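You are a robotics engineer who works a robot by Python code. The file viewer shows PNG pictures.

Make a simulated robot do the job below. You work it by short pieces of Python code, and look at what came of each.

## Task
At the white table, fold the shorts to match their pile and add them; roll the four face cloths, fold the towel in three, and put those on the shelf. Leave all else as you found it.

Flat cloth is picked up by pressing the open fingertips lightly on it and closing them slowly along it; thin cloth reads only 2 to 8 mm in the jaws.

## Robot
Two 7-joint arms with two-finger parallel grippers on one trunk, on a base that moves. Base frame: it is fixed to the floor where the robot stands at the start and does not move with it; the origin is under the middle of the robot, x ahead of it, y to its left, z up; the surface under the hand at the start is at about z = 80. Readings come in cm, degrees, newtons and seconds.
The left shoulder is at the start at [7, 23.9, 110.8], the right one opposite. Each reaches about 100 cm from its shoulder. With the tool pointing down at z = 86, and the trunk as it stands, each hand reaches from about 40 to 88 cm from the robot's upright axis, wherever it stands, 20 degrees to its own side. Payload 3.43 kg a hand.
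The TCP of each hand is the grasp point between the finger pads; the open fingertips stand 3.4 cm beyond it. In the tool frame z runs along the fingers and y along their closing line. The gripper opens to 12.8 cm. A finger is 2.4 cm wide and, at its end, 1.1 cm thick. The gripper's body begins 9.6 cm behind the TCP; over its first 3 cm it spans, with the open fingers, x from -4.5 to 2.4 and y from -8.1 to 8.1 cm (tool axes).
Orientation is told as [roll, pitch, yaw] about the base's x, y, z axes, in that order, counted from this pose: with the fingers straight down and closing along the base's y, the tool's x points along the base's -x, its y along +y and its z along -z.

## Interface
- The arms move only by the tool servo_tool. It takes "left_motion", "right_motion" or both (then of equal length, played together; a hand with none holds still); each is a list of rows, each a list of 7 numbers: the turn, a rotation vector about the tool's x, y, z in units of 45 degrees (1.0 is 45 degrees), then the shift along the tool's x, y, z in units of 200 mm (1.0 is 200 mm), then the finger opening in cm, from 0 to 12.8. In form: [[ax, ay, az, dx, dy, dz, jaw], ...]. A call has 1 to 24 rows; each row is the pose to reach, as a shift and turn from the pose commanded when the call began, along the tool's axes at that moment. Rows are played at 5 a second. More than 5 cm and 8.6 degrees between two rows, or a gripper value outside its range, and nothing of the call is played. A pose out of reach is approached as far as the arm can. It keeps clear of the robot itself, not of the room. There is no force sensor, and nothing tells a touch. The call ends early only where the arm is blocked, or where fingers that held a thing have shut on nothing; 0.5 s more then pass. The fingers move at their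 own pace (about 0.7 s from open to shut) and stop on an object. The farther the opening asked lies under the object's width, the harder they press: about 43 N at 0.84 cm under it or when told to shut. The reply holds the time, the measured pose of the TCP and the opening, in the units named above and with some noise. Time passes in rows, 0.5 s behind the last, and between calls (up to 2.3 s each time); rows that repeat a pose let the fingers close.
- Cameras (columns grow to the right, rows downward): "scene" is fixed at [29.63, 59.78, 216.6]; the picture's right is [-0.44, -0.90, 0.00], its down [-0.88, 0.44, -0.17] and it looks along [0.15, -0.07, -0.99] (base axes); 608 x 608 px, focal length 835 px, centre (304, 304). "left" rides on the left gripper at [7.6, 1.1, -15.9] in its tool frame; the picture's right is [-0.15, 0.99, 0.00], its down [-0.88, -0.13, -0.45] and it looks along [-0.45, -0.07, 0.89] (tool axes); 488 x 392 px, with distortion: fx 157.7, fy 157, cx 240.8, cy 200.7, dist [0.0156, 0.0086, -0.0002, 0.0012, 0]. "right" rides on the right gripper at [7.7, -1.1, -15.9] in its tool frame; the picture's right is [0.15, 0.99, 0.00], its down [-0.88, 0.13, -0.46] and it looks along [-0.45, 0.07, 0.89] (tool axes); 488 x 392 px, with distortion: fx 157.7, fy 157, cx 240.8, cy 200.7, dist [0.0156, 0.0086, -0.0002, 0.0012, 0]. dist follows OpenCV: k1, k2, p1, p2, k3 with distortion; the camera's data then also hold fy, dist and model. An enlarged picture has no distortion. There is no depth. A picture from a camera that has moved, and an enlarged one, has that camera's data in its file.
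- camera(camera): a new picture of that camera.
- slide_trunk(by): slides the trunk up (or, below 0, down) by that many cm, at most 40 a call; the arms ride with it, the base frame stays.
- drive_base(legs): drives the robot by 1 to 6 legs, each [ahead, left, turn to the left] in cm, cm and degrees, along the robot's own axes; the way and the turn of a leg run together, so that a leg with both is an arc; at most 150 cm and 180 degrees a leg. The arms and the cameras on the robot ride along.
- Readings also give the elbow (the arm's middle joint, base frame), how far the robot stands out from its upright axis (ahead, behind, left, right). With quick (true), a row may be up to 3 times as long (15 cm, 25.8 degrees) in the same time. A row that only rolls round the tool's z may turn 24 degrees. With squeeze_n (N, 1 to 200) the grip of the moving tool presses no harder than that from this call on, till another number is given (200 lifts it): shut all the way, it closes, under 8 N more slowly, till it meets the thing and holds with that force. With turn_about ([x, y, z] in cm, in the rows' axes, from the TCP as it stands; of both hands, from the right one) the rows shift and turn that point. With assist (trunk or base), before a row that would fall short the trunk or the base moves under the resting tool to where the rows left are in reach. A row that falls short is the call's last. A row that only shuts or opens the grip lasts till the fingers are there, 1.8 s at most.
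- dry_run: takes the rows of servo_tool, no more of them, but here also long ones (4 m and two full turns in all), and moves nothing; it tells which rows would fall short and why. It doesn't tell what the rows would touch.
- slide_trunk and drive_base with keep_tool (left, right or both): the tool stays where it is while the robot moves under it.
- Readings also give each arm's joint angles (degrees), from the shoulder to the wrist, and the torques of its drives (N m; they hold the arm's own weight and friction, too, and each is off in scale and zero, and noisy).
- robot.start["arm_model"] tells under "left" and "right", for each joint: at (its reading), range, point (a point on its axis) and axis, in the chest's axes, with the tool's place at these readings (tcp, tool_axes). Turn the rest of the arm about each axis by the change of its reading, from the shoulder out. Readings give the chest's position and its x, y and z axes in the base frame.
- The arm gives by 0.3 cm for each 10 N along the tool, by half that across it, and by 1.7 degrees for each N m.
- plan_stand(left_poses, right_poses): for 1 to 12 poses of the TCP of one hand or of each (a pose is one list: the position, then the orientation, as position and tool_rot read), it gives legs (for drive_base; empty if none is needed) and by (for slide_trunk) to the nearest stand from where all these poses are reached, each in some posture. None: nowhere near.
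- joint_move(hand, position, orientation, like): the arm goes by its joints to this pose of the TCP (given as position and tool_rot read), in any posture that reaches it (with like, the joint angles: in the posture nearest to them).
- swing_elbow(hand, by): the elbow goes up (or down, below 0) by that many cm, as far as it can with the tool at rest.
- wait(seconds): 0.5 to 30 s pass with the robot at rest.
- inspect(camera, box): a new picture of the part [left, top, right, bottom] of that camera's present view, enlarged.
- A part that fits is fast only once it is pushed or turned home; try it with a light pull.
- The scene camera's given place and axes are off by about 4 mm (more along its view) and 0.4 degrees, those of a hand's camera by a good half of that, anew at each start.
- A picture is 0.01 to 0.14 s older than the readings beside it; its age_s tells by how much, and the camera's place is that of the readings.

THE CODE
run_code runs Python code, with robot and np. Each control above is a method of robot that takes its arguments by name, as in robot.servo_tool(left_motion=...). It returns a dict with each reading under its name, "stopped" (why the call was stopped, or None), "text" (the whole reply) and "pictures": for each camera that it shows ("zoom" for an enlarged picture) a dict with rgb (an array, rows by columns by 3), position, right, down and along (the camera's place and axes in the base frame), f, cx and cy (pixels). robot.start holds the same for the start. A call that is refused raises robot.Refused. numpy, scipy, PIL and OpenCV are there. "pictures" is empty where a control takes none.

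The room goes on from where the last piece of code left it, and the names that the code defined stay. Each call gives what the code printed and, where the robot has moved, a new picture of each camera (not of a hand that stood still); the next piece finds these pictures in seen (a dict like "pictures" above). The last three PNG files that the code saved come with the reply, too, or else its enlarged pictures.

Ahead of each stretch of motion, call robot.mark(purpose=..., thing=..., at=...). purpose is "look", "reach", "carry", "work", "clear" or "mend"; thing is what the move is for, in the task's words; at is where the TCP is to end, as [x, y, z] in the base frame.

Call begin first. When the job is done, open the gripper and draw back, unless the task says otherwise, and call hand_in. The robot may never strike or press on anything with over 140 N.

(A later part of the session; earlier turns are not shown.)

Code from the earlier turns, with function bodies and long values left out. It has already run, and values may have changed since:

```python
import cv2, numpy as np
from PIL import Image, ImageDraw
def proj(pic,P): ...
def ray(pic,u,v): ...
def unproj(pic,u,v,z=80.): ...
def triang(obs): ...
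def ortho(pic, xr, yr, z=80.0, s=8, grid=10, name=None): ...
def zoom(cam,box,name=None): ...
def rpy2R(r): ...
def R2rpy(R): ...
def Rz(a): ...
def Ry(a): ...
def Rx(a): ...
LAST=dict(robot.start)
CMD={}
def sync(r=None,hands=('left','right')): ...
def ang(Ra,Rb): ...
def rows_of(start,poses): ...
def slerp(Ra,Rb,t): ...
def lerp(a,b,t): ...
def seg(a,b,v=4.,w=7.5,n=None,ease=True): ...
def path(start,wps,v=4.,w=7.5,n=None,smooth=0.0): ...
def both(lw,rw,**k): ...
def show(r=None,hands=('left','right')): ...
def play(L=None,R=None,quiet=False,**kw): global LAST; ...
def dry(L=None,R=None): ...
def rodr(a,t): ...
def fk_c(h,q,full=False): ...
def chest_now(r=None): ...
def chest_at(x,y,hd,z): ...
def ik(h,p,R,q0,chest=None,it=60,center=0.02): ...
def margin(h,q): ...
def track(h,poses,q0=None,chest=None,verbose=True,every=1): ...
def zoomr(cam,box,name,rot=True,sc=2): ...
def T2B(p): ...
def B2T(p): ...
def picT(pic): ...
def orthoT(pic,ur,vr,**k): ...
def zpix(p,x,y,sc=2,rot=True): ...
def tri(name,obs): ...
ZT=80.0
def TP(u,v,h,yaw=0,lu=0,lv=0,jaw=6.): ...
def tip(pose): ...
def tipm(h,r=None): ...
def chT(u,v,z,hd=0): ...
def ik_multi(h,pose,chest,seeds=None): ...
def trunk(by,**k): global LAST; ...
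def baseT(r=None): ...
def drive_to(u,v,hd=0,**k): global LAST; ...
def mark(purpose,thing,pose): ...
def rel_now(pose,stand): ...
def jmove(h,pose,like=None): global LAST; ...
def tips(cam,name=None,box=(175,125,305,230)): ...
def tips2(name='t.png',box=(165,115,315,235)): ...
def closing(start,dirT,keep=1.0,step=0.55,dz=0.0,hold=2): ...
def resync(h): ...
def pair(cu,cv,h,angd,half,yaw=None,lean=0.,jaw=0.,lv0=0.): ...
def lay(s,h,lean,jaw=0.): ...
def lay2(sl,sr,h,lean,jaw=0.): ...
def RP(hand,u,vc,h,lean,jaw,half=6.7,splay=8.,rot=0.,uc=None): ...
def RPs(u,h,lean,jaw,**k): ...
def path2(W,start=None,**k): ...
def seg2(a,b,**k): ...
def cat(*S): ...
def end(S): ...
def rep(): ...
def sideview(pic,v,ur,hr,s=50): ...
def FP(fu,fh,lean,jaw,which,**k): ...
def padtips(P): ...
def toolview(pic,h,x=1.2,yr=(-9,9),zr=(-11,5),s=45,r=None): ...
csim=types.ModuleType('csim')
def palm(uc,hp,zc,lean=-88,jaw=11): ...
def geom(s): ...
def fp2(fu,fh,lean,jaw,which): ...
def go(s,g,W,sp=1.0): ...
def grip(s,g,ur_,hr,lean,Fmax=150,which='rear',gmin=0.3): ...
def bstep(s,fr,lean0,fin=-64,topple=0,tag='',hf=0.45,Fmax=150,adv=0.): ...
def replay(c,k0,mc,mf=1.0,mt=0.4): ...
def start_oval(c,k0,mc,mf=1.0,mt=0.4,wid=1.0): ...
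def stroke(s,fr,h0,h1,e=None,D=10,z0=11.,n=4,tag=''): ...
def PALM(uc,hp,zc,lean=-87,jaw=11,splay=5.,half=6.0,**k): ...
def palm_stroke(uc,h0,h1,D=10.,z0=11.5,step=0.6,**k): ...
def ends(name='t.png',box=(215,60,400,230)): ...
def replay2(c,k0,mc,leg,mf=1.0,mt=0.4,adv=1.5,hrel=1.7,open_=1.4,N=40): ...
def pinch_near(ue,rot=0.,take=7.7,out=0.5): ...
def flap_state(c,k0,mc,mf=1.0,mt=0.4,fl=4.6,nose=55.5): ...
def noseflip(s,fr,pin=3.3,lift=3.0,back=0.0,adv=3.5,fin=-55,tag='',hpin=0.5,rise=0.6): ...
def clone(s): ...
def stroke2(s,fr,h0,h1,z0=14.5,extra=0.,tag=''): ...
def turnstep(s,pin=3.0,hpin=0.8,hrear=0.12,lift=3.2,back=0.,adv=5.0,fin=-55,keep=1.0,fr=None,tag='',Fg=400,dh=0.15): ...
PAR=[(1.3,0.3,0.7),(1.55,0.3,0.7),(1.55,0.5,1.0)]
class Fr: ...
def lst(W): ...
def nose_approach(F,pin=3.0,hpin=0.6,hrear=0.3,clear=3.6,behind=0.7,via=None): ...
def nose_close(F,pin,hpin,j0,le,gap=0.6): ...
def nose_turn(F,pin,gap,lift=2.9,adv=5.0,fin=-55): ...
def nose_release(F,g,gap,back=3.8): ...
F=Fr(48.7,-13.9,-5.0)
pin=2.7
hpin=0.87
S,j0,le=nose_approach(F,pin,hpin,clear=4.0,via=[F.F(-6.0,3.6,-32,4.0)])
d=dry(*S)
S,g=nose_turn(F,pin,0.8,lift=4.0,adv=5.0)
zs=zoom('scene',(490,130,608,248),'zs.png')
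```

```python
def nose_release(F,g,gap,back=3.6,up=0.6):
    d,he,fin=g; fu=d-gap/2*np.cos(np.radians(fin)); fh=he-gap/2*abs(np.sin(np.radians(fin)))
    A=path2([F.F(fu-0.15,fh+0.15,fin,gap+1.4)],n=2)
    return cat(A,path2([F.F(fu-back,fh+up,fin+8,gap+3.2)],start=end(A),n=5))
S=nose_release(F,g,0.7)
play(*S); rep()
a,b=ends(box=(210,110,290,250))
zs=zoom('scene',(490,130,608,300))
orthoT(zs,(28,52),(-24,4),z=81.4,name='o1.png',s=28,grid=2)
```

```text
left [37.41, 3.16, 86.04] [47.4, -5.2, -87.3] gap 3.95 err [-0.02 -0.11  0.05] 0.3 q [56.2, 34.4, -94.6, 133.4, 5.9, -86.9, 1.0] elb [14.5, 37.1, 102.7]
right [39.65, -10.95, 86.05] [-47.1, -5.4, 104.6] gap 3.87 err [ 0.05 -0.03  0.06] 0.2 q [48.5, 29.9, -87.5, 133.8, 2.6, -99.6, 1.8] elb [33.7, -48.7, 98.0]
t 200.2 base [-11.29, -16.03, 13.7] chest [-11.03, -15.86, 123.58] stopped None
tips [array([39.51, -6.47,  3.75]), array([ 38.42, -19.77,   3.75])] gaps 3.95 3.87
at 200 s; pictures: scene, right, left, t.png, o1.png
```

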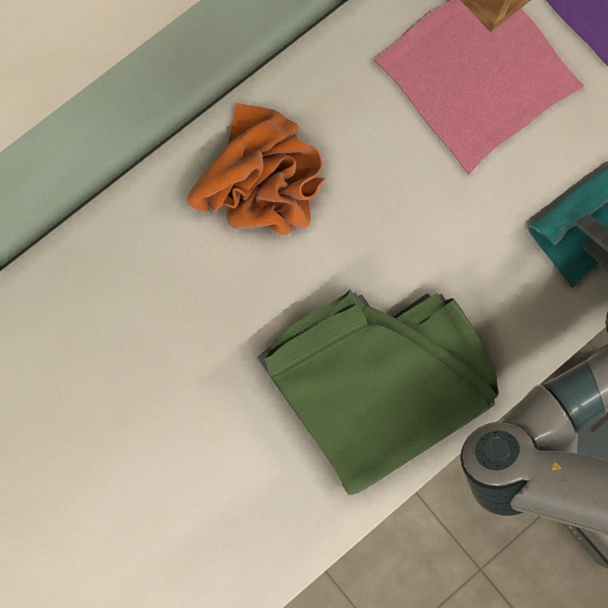

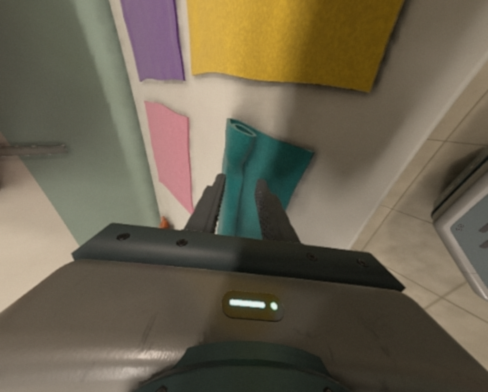

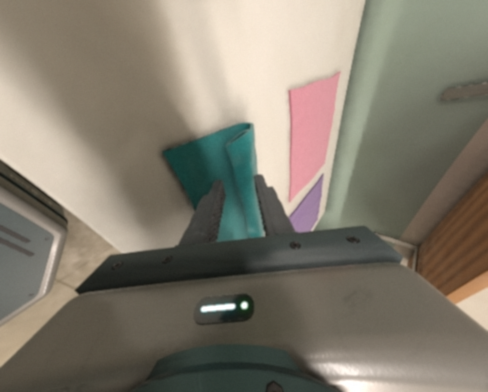

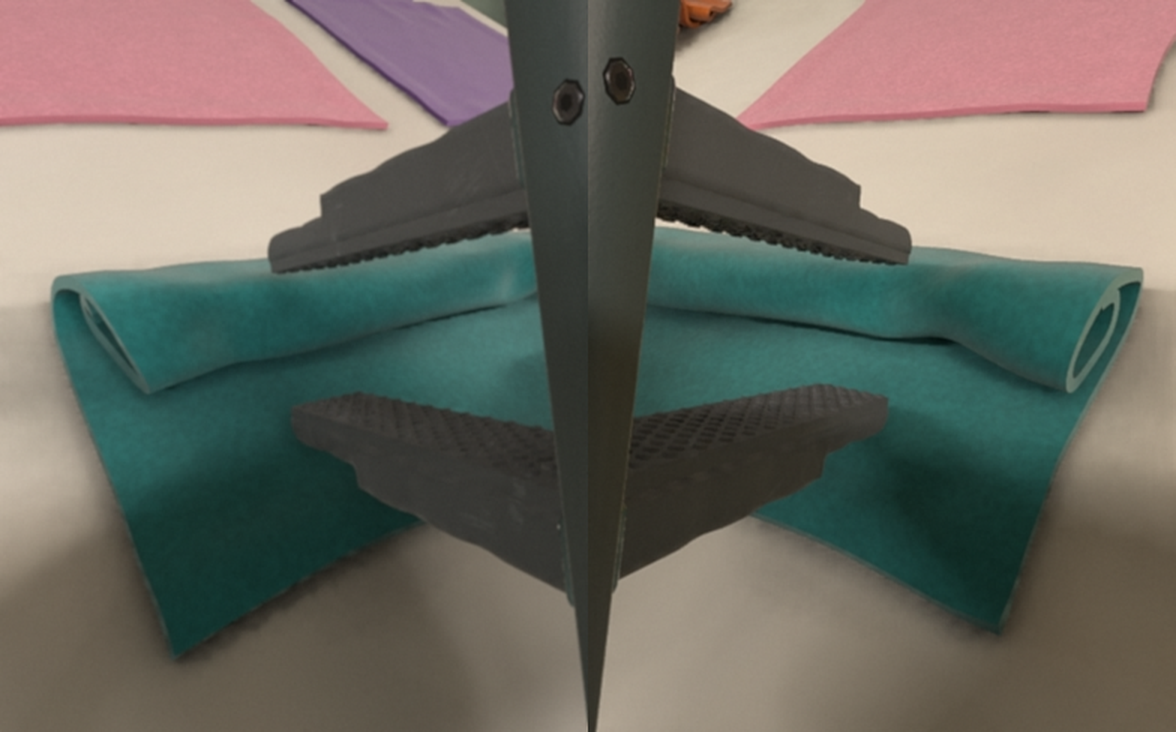

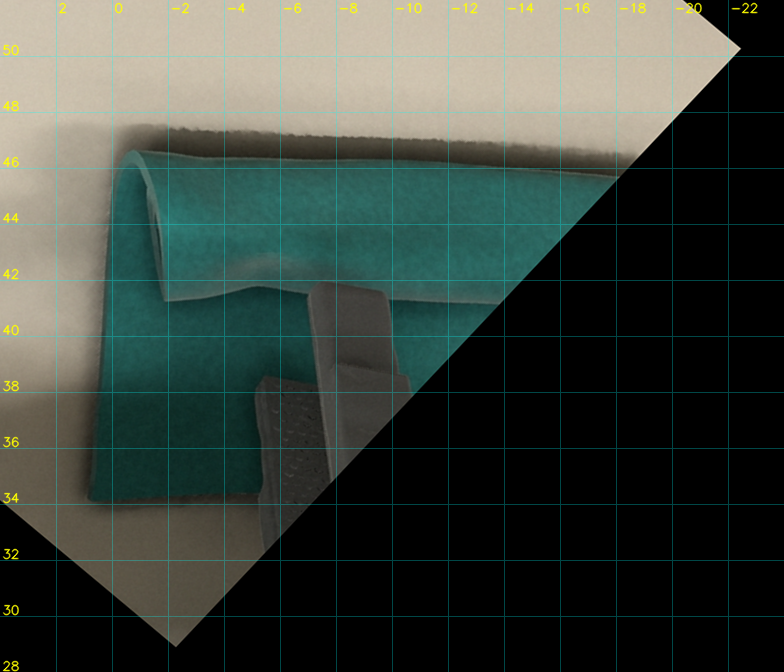

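```python
def flip(F,pin,hpin,lift,adv,gap=0.9,look=True,clear=4.3,via_d=-6.0):
    S,j0,le=nose_approach(F,pin,hpin,clear=clear,via=[F.F(via_d,clear-0.3,-30,4.0)])
    S=cat(S,nose_close(F,pin,hpin,j0,le,gap=gap))
    mark('work','face cloths',F.P(-pin-adv,2,-55,0)[1])
    play(*S,squeeze_n=12,quiet=True); rep()
    gl,gr=LAST['left_finger_gap'],LAST['right_finger_gap']
    if min(gl,gr)<0.3: print('EMPTY'); tips2(box=(195,115,285,205)); return None
    S,g=nose_turn(F,pin,gap,lift=lift,adv=adv)
    play(*S,quiet=True); rep()
    if look: tips2(box=(180,100,305,205),name='t0.png')
    return g
F=Fr(45.85,-13.6,-4.5)
g=flip(F,2.8,1.05,4.2,6.4,gap=1.0,via_d=-7)
zs=zoom('scene',(510,170,608,300),'zs.png')
```

```text
tips [array([44.1 , -6.93,  1.34]), array([ 43.11, -20.11,   1.31])] gaps 1.1 0.99
tips [array([37.64, -6.36,  2.1 ]), array([ 36.6 , -19.61,   2.12])] gaps 0.75 0.67
at 208 s; pictures: scene, right, left, t0.png, zs.png
```

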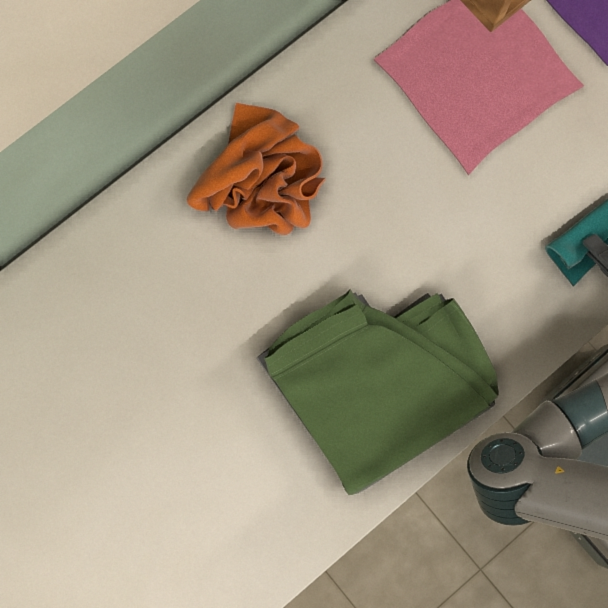

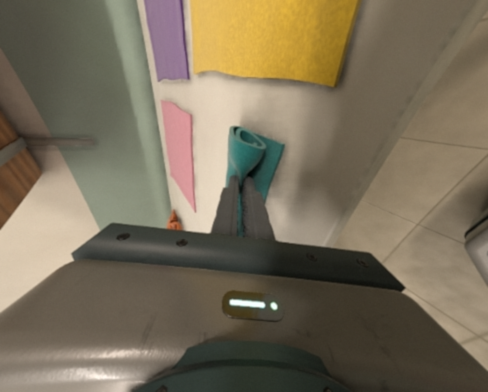

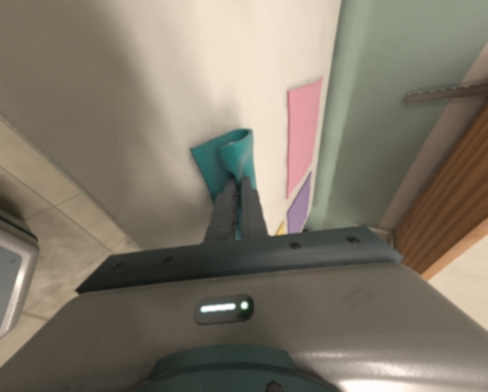

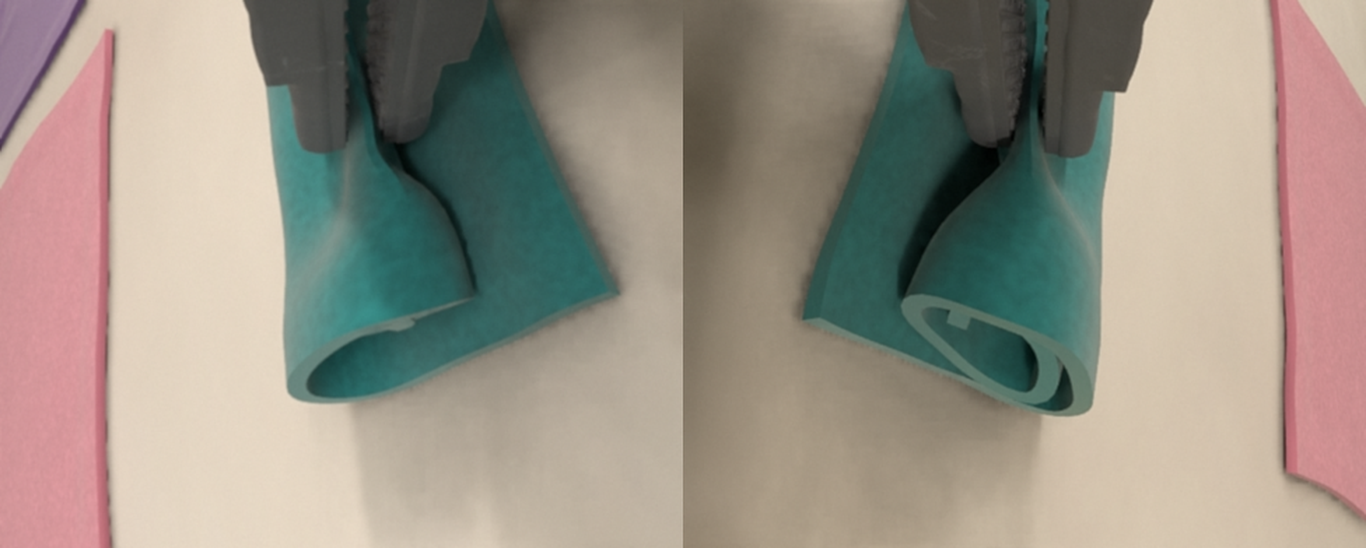

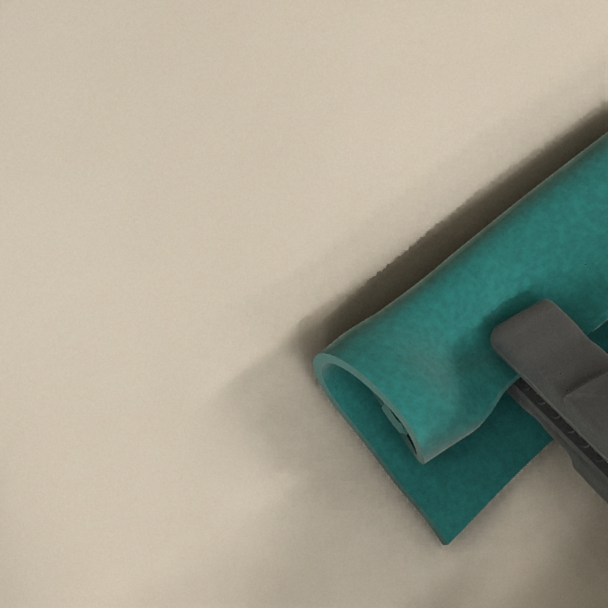

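```python
S=nose_release(F,g,0.75,back=3.0,up=0.4)
play(*S); rep()
a,b=tips2(box=(190,95,295,180))
zs=zoom('scene',(510,170,608,300))
orthoT(zs,(28,50),(-16,4),z=81.4,name='o1.png',s=34,grid=2)
```

```text
left [33.73, 2.5, 85.9] [47.4, -5.4, -86.8] gap 3.94 err [-0.03 -0.14  0.03] 0.2 q [54.0, 34.0, -96.8, 138.0, 2.3, -92.2, 3.1] elb [13.8, 36.7, 101.4]
right [36.07, -11.58, 85.88] [-47.6, -5.5, 105.0] gap 3.97 err [ 0.02 -0.06  0.01] 0.3 q [45.8, 28.9, -89.8, 137.8, -2.1, -104.2, 2.4] elb [32.5, -48.3, 96.3]
t 210.4 base [-11.29, -16.03, 13.7] chest [-11.05, -15.87, 123.56] stopped None
tips [array([35.78, -6.22,  3.61]), array([ 34.81, -19.51,   3.6 ])] gaps 3.94 3.97
at 210 s; pictures: scene, right, left, t.png, o1.png
```

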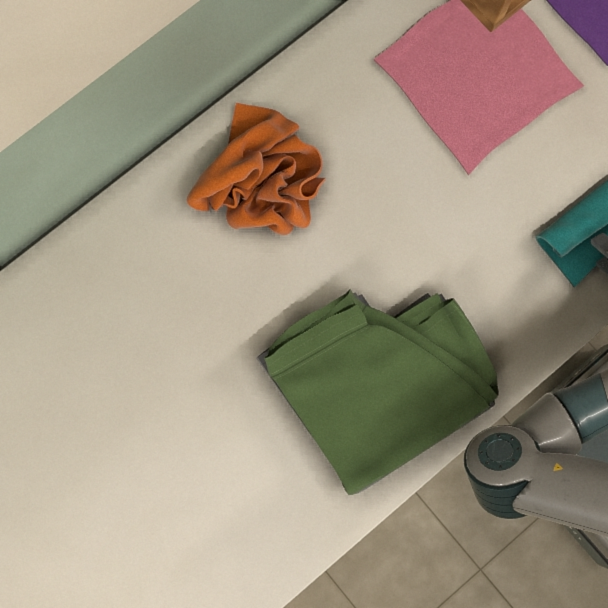

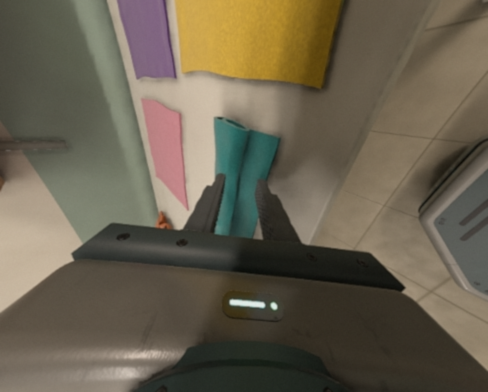

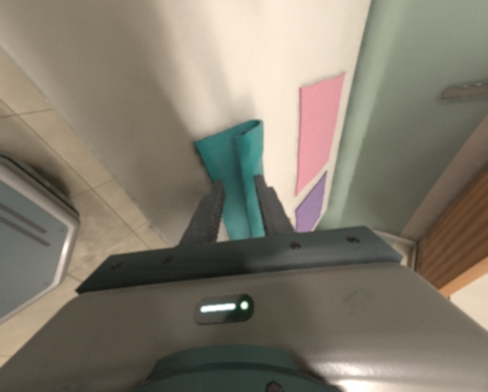

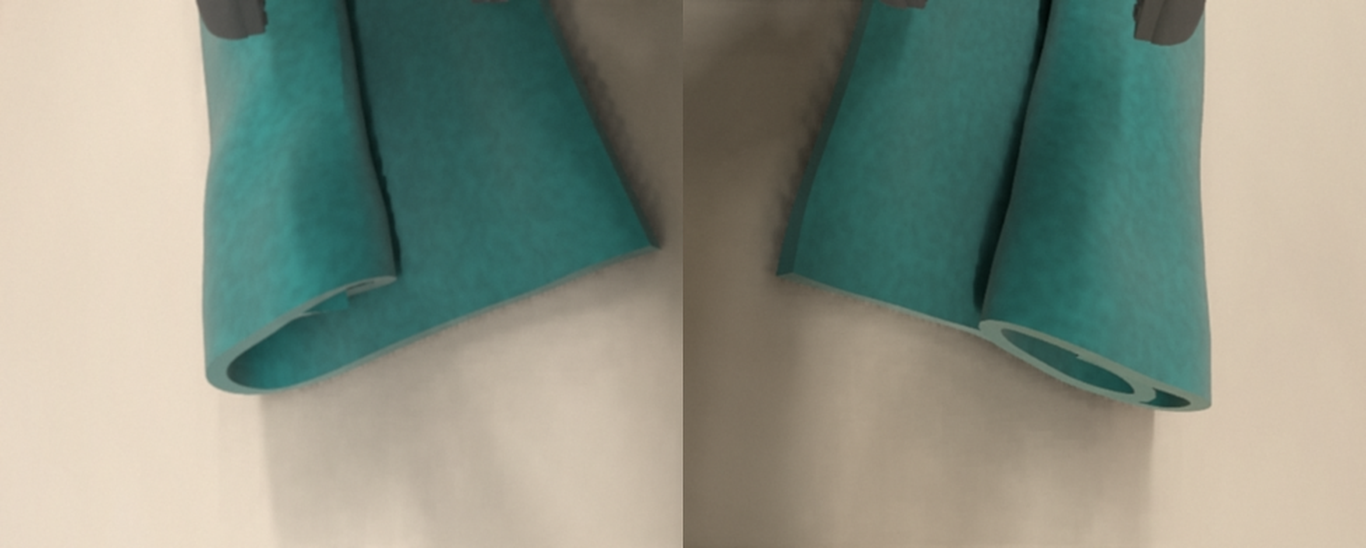

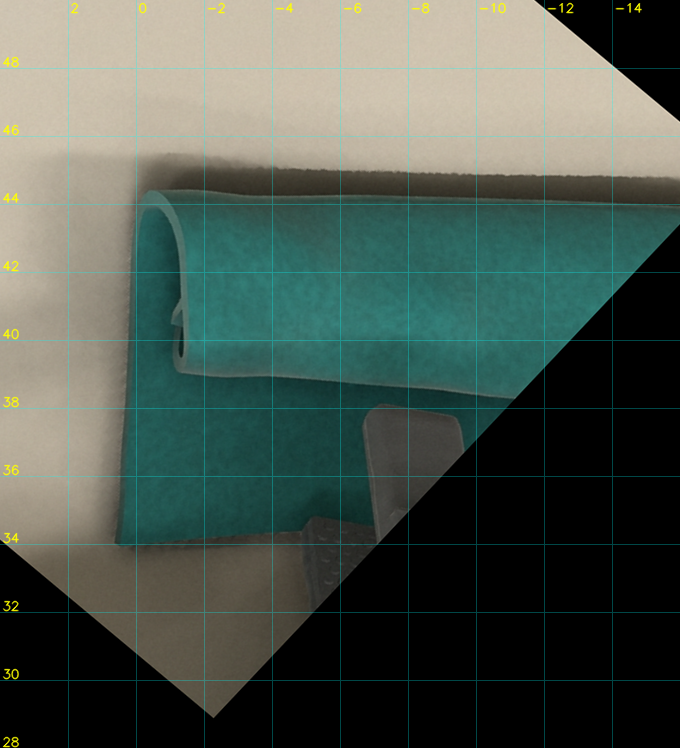

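```python
import inspect as _insp
p=robot.camera(camera='scene')['pictures']['scene']
Image.fromarray(p['rgb']).save('s.png')
tips2(box=(150,60,330,220),name='t.png')
print(np.round(baseT(),1)); rep()
```

```text
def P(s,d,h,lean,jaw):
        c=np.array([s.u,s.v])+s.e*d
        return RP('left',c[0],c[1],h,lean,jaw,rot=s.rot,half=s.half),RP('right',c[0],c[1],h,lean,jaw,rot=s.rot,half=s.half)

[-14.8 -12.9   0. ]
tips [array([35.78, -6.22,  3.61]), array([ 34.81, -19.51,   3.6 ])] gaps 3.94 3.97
at 210 s; pictures: s.png, t.png
```

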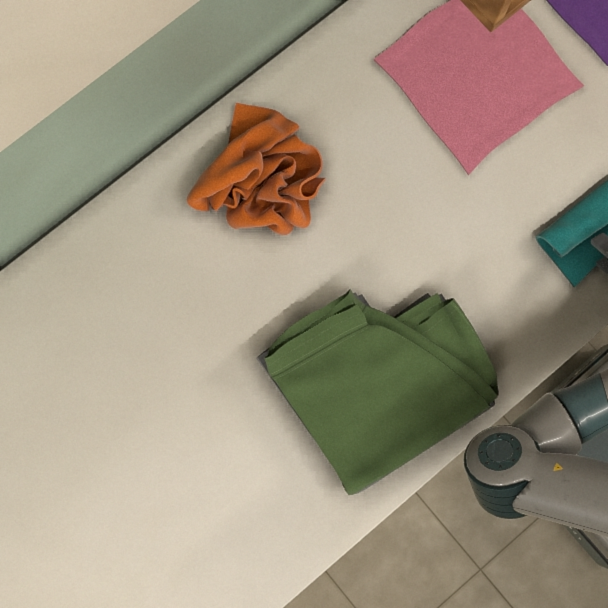

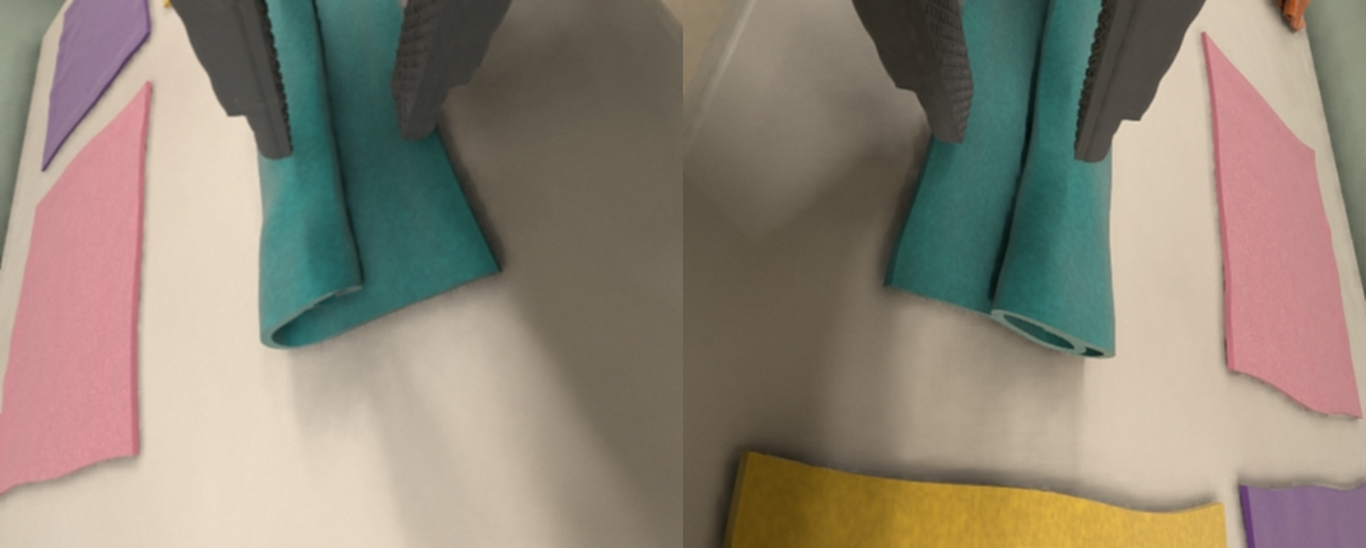

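```python
a,b=tips2(box=(200,95,290,165),name='t.png')
zoom('scene',(520,160,608,300),'s.png')
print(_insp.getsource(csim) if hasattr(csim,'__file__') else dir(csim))
print(PAR)
```

```text
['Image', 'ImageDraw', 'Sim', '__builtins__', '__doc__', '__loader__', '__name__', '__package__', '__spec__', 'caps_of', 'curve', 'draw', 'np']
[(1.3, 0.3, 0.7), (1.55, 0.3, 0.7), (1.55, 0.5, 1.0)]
at 210 s; pictures: t.png, s.png
```

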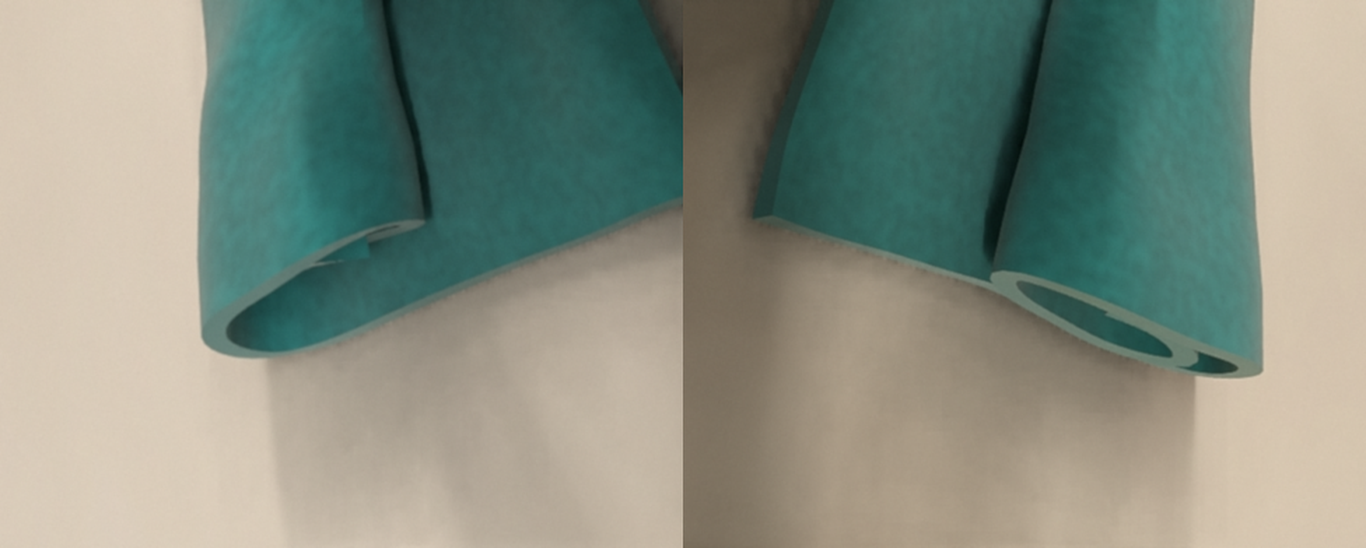

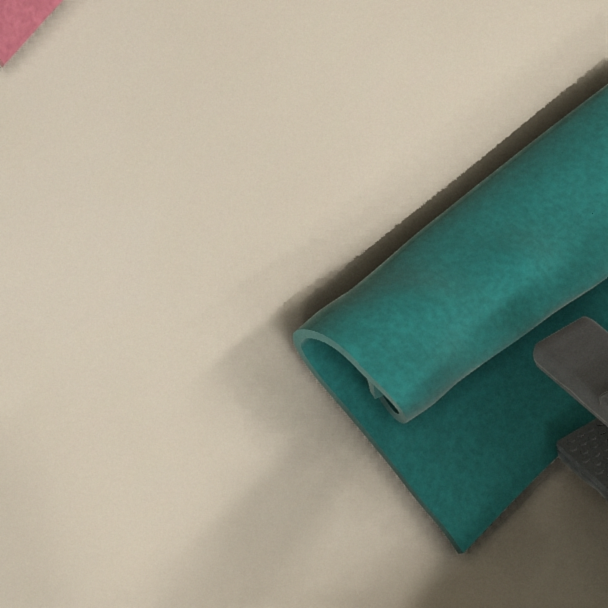

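```python
import time, os
print(os.cpu_count())
def st_now(c,k0,mc):
    s=csim.Sim(csim.curve([(3.9,190),(3.2,-5),(2.7,180),(2.2,0),(2.7,180),(2.4,10)],nose=44.0),c=c,k0=k0,mc=mc,mf=1.0,mt=0.4); s.run(None,None,0.5); return s
t0=time.time()
S0=[st_now(*p) for p in PAR]
for s in S0: print(np.round(geom(s),1), s.turn(), s.X[0,0])
print(time.time()-t0)
fr=[(s.X.copy(),None,'now') for s in S0]
s=clone(S0[1]); print(turnstep(s,pin=3.5,hpin=1.05,hrear=0.25,lift=3.2,adv=5.0,fr=fr),time.time()-t0)
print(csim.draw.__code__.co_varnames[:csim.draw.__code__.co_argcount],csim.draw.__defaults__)
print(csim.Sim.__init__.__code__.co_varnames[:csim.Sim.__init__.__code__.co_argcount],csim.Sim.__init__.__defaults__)
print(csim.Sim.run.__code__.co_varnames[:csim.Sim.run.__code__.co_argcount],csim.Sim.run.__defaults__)
```

```text
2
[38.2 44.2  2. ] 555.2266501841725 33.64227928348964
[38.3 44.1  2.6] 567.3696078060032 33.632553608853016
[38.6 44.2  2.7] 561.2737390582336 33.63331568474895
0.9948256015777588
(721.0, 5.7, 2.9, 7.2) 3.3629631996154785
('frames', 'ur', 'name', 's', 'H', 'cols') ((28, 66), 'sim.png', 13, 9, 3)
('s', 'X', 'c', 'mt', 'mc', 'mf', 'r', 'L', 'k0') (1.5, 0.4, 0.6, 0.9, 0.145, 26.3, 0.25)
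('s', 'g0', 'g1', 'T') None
at 210 s; pictures: none, as the robot has not moved
```

```python
csim.draw(fr,ur=(28,50),name='sim.png',s=18,cols=4)
import itertools
res=[]
t0=time.time()
for pin,hpin in [(2.8,1.05),(3.6,1.1),(4.3,1.1)]:
    for lift,adv in [(2.6,4.0),(3.3,4.5),(3.3,6.0),(4.2,6.0)]:
        o=[turnstep(clone(s),pin=pin,hpin=hpin,hrear=0.25,lift=lift,adv=adv) for s in S0[::2]]
        print(pin,hpin,lift,adv,o)
print(time.time()-t0)
```

```text
2.8 1.05 2.6 4.0 [(538.0, 6.1, 2.0, 8.0), (560.0, 5.7, 2.5, 9.6)]
2.8 1.05 3.3 4.5 [(720.0, 5.9, 2.4, 7.8), (728.0, 5.4, 2.9, 7.2)]
2.8 1.05 3.3 6.0 [(726.0, 5.9, 2.5, 7.1), (727.0, 5.4, 3.0, 6.4)]
2.8 1.05 4.2 6.0 [(732.0, 6.0, 2.5, 5.9), (730.0, 5.8, 3.0, 5.5)]
3.6 1.1 2.6 4.0 [(550.0, 5.9, 2.0, 9.7), (720.0, 5.2, 3.4, 7.3)]
3.6 1.1 3.3 4.5 [(723.0, 5.6, 2.6, 7.9), (722.0, 5.5, 2.9, 6.4)]
3.6 1.1 3.3 6.0 [(723.0, 5.7, 2.5, 6.8), (722.0, 5.5, 3.0, 6.1)]
3.6 1.1 4.2 6.0 [(724.0, 6.2, 2.6, 6.0), (722.0, 6.7, 2.9, 5.4)]
4.3 1.1 2.6 4.0 [(720.0, 5.8, 2.6, 8.4), (725.0, 5.3, 3.3, 7.3)]
4.3 1.1 3.3 4.5 [(723.0, 5.6, 2.6, 7.6), (723.0, 5.6, 3.0, 6.7)]
4.3 1.1 3.3 6.0 [(723.0, 6.2, 2.5, 6.7), (720.0, 5.9, 2.8, 5.9)]
4.3 1.1 4.2 6.0 [(723.0, 7.0, 2.4, 6.0), (724.0, 6.7, 3.2, 6.1)]
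58.45562291145325
at 210 s; pictures: sim.png
```

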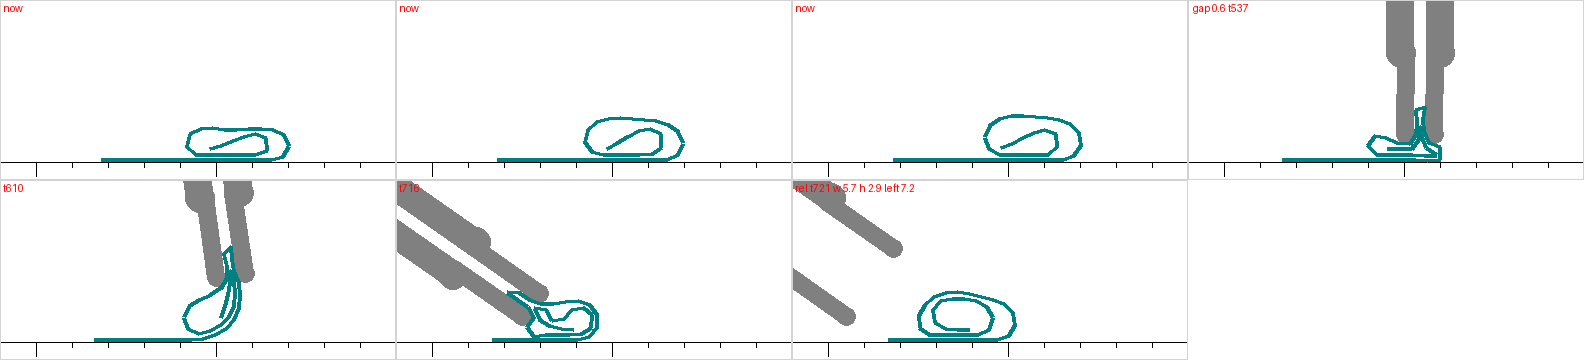

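```python
F=Fr(43.85,-13.3,-3.)
pin,hpin,lift,adv,gap=3.3,1.0,3.7,6.0,0.9
S,j0,le=nose_approach(F,pin,hpin,clear=4.3,via=[F.F(-6.0,4.0,-30,4.0)])
S=cat(S,nose_close(F,pin,hpin,j0,le,gap=gap))
sv=dict(CMD)
CMD['left'],CMD['right']=end(S)
S2,g=nose_turn(F,pin,gap,lift=lift,adv=adv)
CMD['left'],CMD['right']=end(S2)
S3=nose_release(F,g,gap,back=3.0,up=1.4)
CMD.update(sv)
d=dry(*cat(S,S2,S3))
print([np.round(tip(x),1) for x in end(S3)])
am=robot.start['arm_model']['left']; print(am)
```

```text
every row is in reach
[array([33.5, -6. ,  4.5]), array([ 32.8, -19.4,   4.5])]
{'at': [115.19, 80.04, -100.61, 129.79, 102.3, -98.08, 50.2], 'range': [[-66.0, 170.0], [-23.0, 147.0], [-147.0, 147.0], [2.0, 144.0], [-164.0, 164.0], [-115.0, 115.0], [-172.0, 172.0]], 'point': [[6.6, 16.11, 0.09], [6.6, 23.73, 0.11], [8.6, 36.38, 1.09], [16.4, 65.36, 4.18], [25.6, 59.27, 6.42], [40.08, 41.85, 9.68], [40.12, 41.87, 4.18]], 'axis': [[0.0, -1.0, -0.002], [-0.429, -0.0018, 0.9033], [-0.1562, -0.9848, -0.0761], [0.2578, 0.0337, -0.9656], [-0.6327, 0.7612, -0.1423], [-0.7684, -0.64, -0.0069], [-0.0065, -0.003, 1.0]], 'slides': [False, False, False, False, False, False, False], 'tcp': [40.23, 41.92, -13.92], 'tool_axes': [[-1.0, 0.0002, -0.0065], [0.0002, 1.0, 0.003], [0.0065, 0.003, -1.0]]}
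at 210 s; pictures: scene
```

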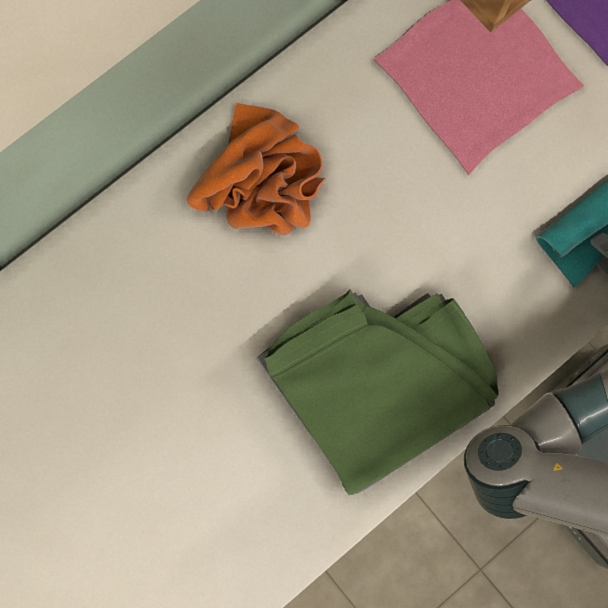

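```python
g=flip(F,pin,hpin,lift,adv,gap=0.9,look=True)
print(g)
```

```text
tips [array([41.35, -6.6 ,  1.41]), array([ 40.64, -19.89,   1.32])] gaps 1.26 1.22
tips [array([35.26, -6.23,  2.09]), array([ 34.64, -19.57,   2.09])] gaps 0.83 0.7
(-8.85, np.float64(1.9968128620045884), -55)
at 219 s; pictures: scene, right, left, t0.png
```

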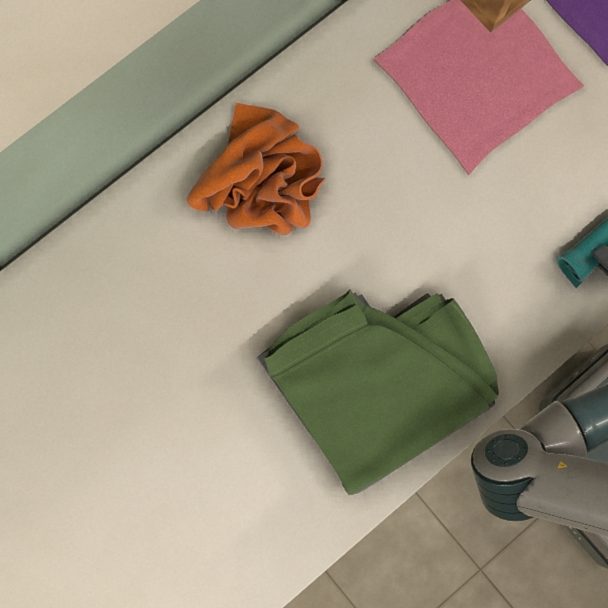

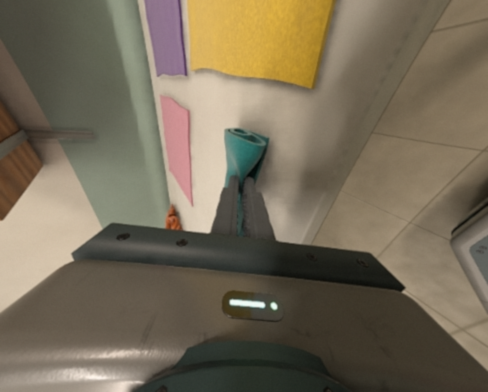

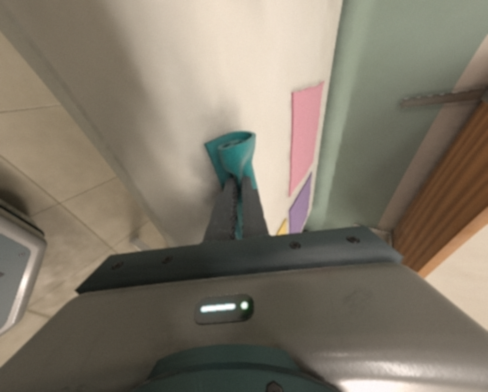

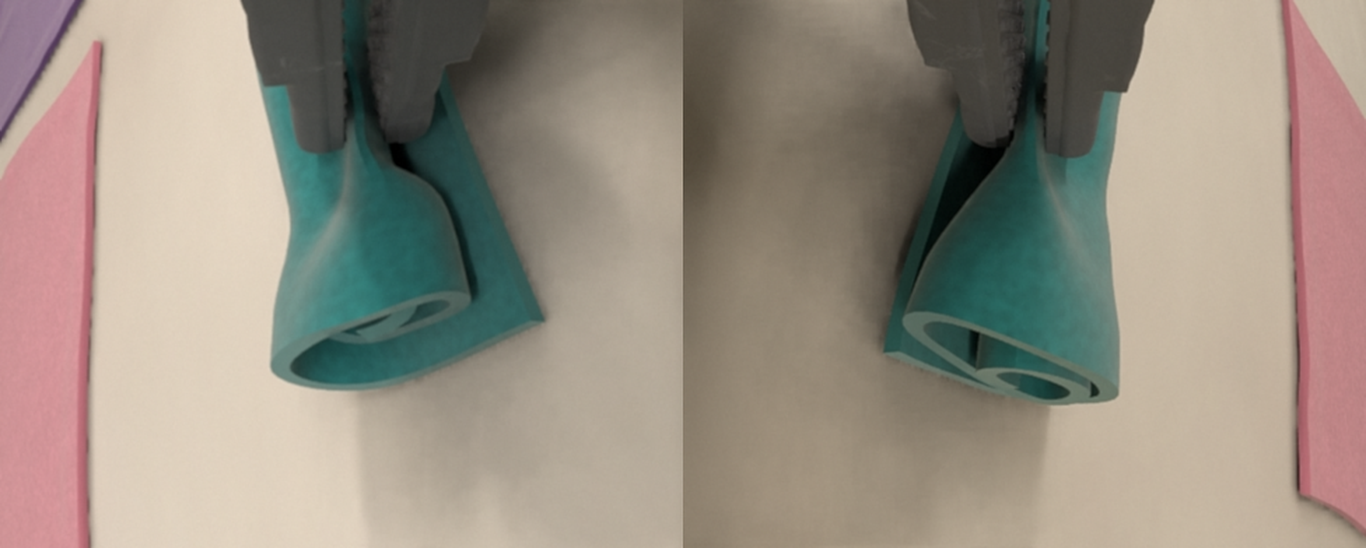

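```python
g2=(g[0]-1.4,g[1]-0.05,-57)
A=path2([F.P(*g2,0)],n=3)
sv=dict(CMD); CMD['left'],CMD['right']=end(A)
B=nose_release(F,g2,0.8,back=2.6,up=1.8); CMD.update(sv)
d=dry(*cat(A,B))
if 'short' not in d['text']:
    mark('work','face cloths',end(A)[1]); play(*A,quiet=True)
    mark('clear','face cloths',end(B)[1]); play(*B,quiet=True); rep()
    tips2(box=(180,100,305,205),name='t0.png'); zoom('scene',(520,180,608,300),'s.png')
```

```text
every row is in reach
tips [array([32.37, -6.13,  4.99]), array([ 31.79, -19.4 ,   4.98])] gaps 4.02 4.02
at 223 s; pictures: scene, right, left, t0.png, s.png
```

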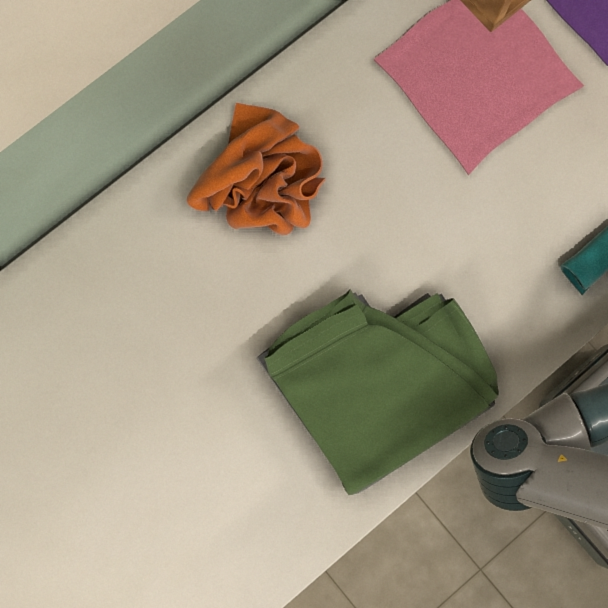

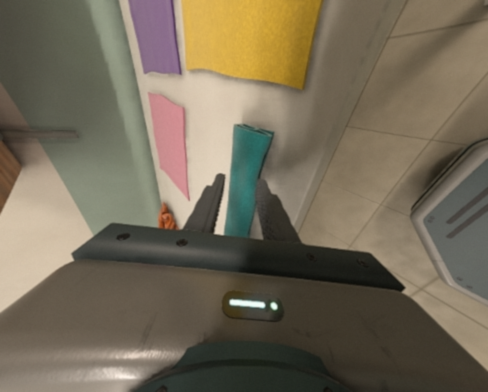

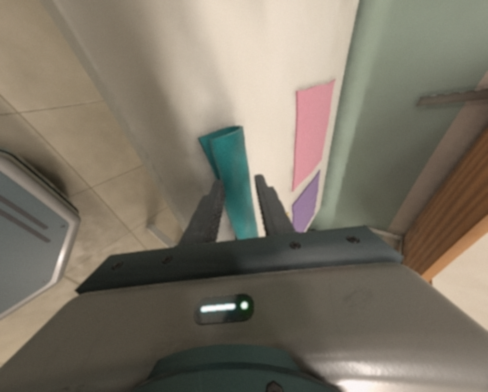

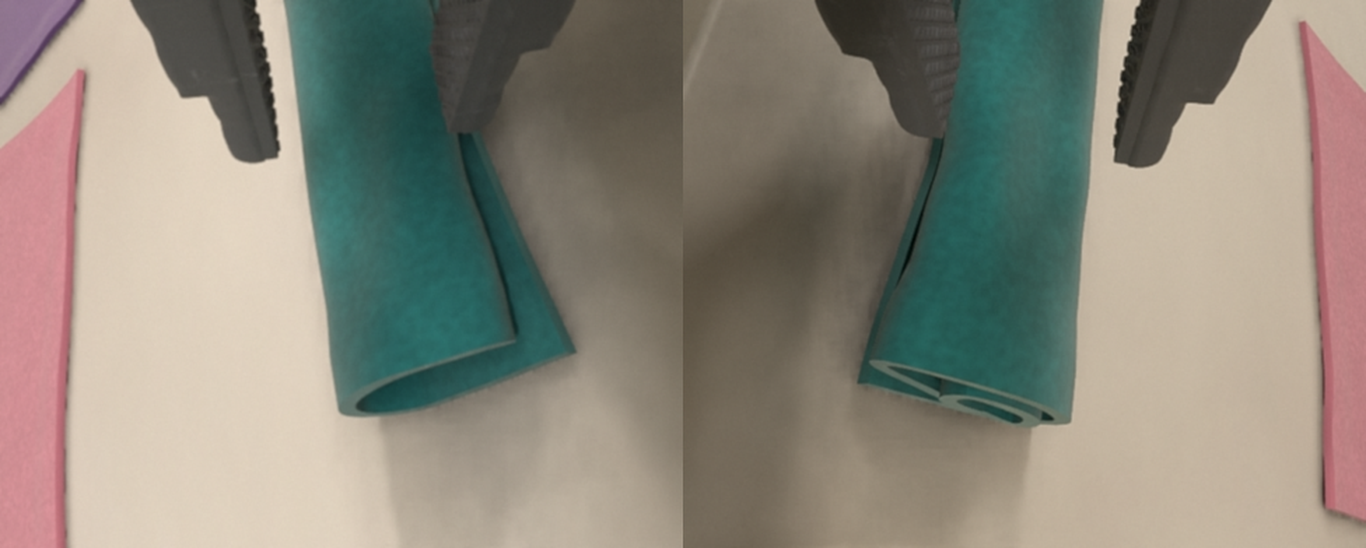

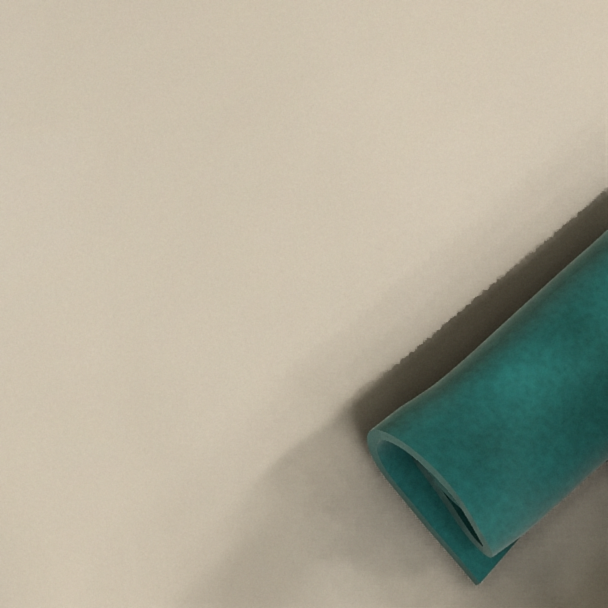

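```python
a=zoom('right',(222,112,282,152)); b=zoom('left',(190,112,250,152))
im=np.hstack([b['rgb'][::-1,::-1],a['rgb'][::-1,::-1]]); Image.fromarray(im).save('t.png'); print(a['rgb'].shape)
pr=robot.camera(camera='right')['pictures']['right']; pl=robot.camera(camera='left')['pictures']['left']
o1=orthoT(pl,(22,62),(-32,8),z=ZT+1.3,s=14,grid=5); o2=orthoT(pr,(22,62),(-62,-2),z=ZT+0.3,s=14,grid=5)
Image.fromarray(np.hstack([o1,o2])).save('o.png')
```

```text
(392, 488, 3)
at 223 s; pictures: t.png, o.png
```

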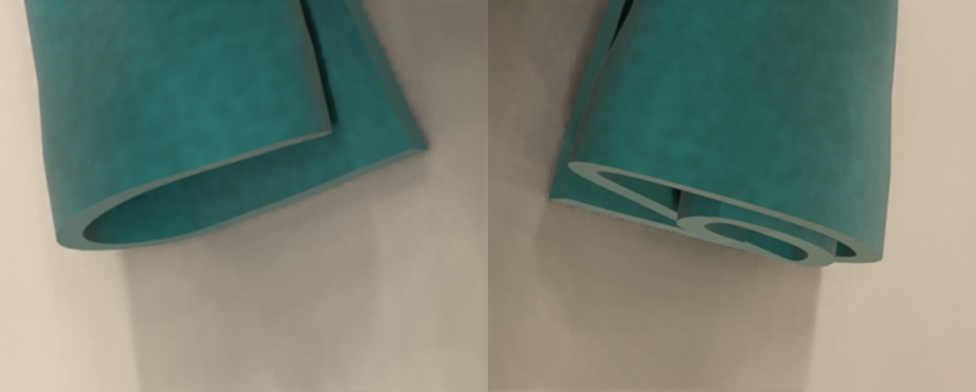

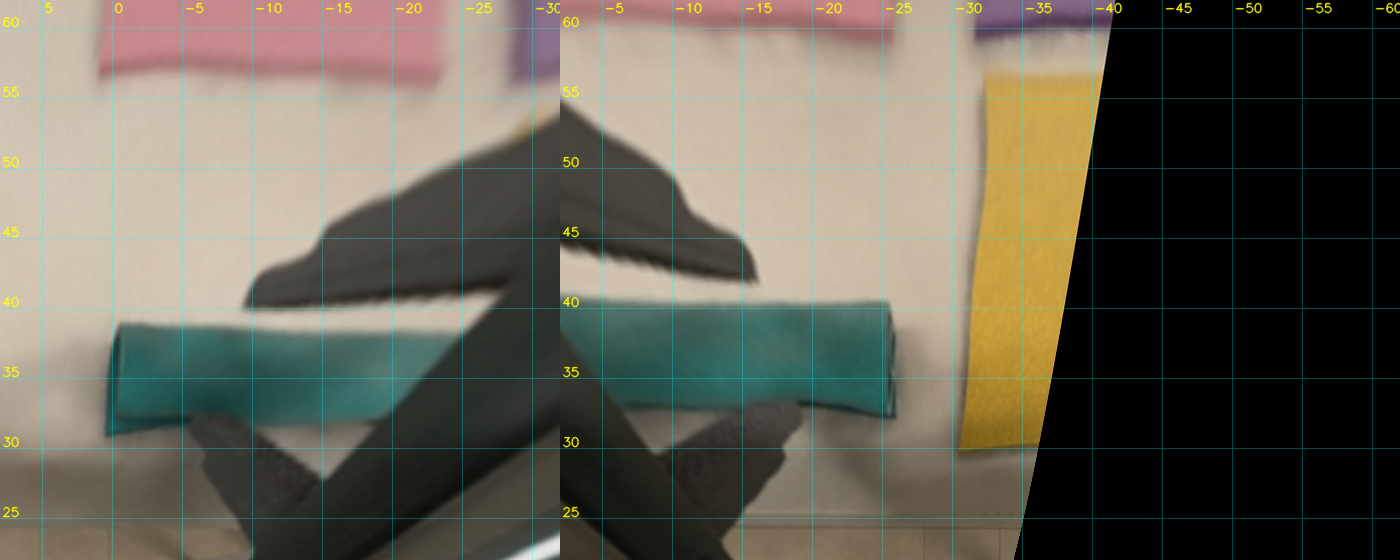

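```python
def first_grasp(par,a=4.0,j0=3.6,hl=4.0,adv=5.0,fr=None,fin=-55,extra=0.0):
    c,k0,mc=par
    s=csim.Sim(csim.curve([(3.0,190),(4.6,-10)],nose=50.),c=c,k0=k0,mc=mc,mf=1.0,mt=0.4)
    n=len(s.X); X=np.stack([np.linspace(56,56-26.3,n),np.full(n,0.145)],1)
    s=csim.Sim(X,c=c,k0=k0,mc=mc,mf=1.0,mt=0.4)
    ue=56-26.3; uf=ue+a
    g=(uf+j0/2,2,0,j0); g=go(s,g,[(uf+j0/2,0.22,0,j0)],sp=2)
    j=j0
    while j>0.3:
        j-=0.1; g1=(uf+j0/2,0.22,0,j); s.run(g,g1,0.02); g=g1
        if j<1.2 and s.Fn>400: break
    gap=g[3]; Fm=[(s.X.copy(),g,'gap %.2f'%gap)]
    Ll=26.3-a-j0
    g=go(s,g,[(g[0],Ll+0.6,0,gap)],sp=2.); s.run(g,g,0.4); Fm.append((s.X.copy(),g,'hang'))
    return s,g,Fm
t0=time.time(); s,g,Fm=first_grasp(PAR[2]); print(time.time()-t0,len(s.X))
csim.draw(Fm,ur=(22,60),name='sim.png',s=12,H=26,cols=3)
```

```text
1.191575288772583 40
at 223 s; pictures: sim.png
```

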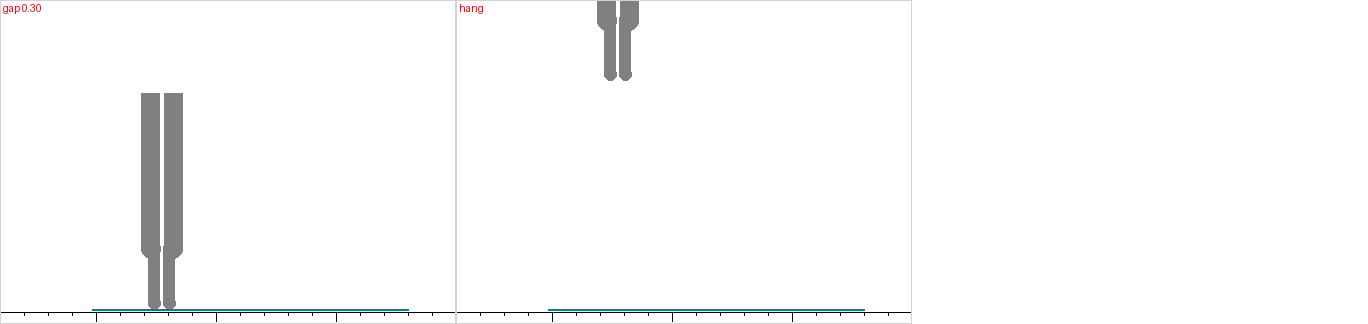

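```python
def hanging(par,hook=5.8,tab=1.5,u=31.,gap=0.52):
    c,k0,mc=par; n=40; ds=26.3/(n-1)
    kh=int(round((hook-ds/2)/ds))   # links in the short leg
    nl=n-1-kh-1
    top=nl*ds+0.6
    X=[(u+0.15,0.6+i*ds) for i in range(nl+1)]
    X+=[(u-0.15,top+0.58-i*ds) for i in range(kh+1)]
    s=csim.Sim(np.array(X),c=c,k0=k0,mc=mc,mf=1.0,mt=0.4)
    g=(u,top+0.6-tab,0,gap); s.run(g,g,0.4)
    return s,g
def lay_tuck(par,hook=5.8,tab=1.5,hl=None,dl=None,adv=5.0,fr=None,fin=-55,lean0=-8):
    s,g=hanging(par,hook,tab); gap=g[3]; Fm=[(s.X.copy(),g,'hang')]
    a=hook-tab; Ll=26.3-hook-tab; hl=hl or a+0.6
    # lay: away from the robot and down
    uend=g[0]+Ll-hl+(dl if dl is not None else 1.5)
    g=go(s,g,[(g[0]+3,g[1]-2.2,lean0,gap),(uend,hl,lean0,gap)],sp=2.); Fm.append((s.X.copy(),g,'laid t%d'%s.turn()))
    he=0.6+(gap/2+0.95)*abs(np.sin(np.radians(fin)))+0.15
    g=go(s,g,[(uend-adv*0.5,max(he,hl*0.8),fin*0.5,gap),(uend-adv,he,fin,gap)],sp=1.5); Fm.append((s.X.copy(),g,'t%d'%s.turn()))
    fu=g[0]-gap/2*np.cos(np.radians(fin)); fh=g[1]-gap/2*abs(np.sin(np.radians(fin)))
    g=go(s,g,[fp2(fu-0.2,fh,fin,gap+1.5,'front'),fp2(fu-4,fh,fin,gap+3,'front')],sp=1.3); s.run(None,None,0.35)
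    uf,ur_,H=geom(s); res=(round(s.turn()),round(ur_-uf,1),round(H,1),round(ur_-s.X[0,0],1),round(s.X[0,0],1)); Fm.append((s.X.copy(),g,'rel t%d w %.1f h %.1f left %.1f tail %.1f'%res))
    if fr is not None: fr+=Fm
    return s,tuple(float(x) for x in res)
fr=[]
for hook in (5.0,6.4):
    s,r_=lay_tuck(PAR[2],hook=hook,fr=fr); print(r_)
csim.draw(fr,ur=(26,56),name='sim.png',s=12,H=22,cols=4)
```

```text
(366.0, 5.0, 2.3, 16.0, 31.5)
(351.0, 5.8, 2.4, 14.0, 31.4)
at 223 s; pictures: sim.png
```

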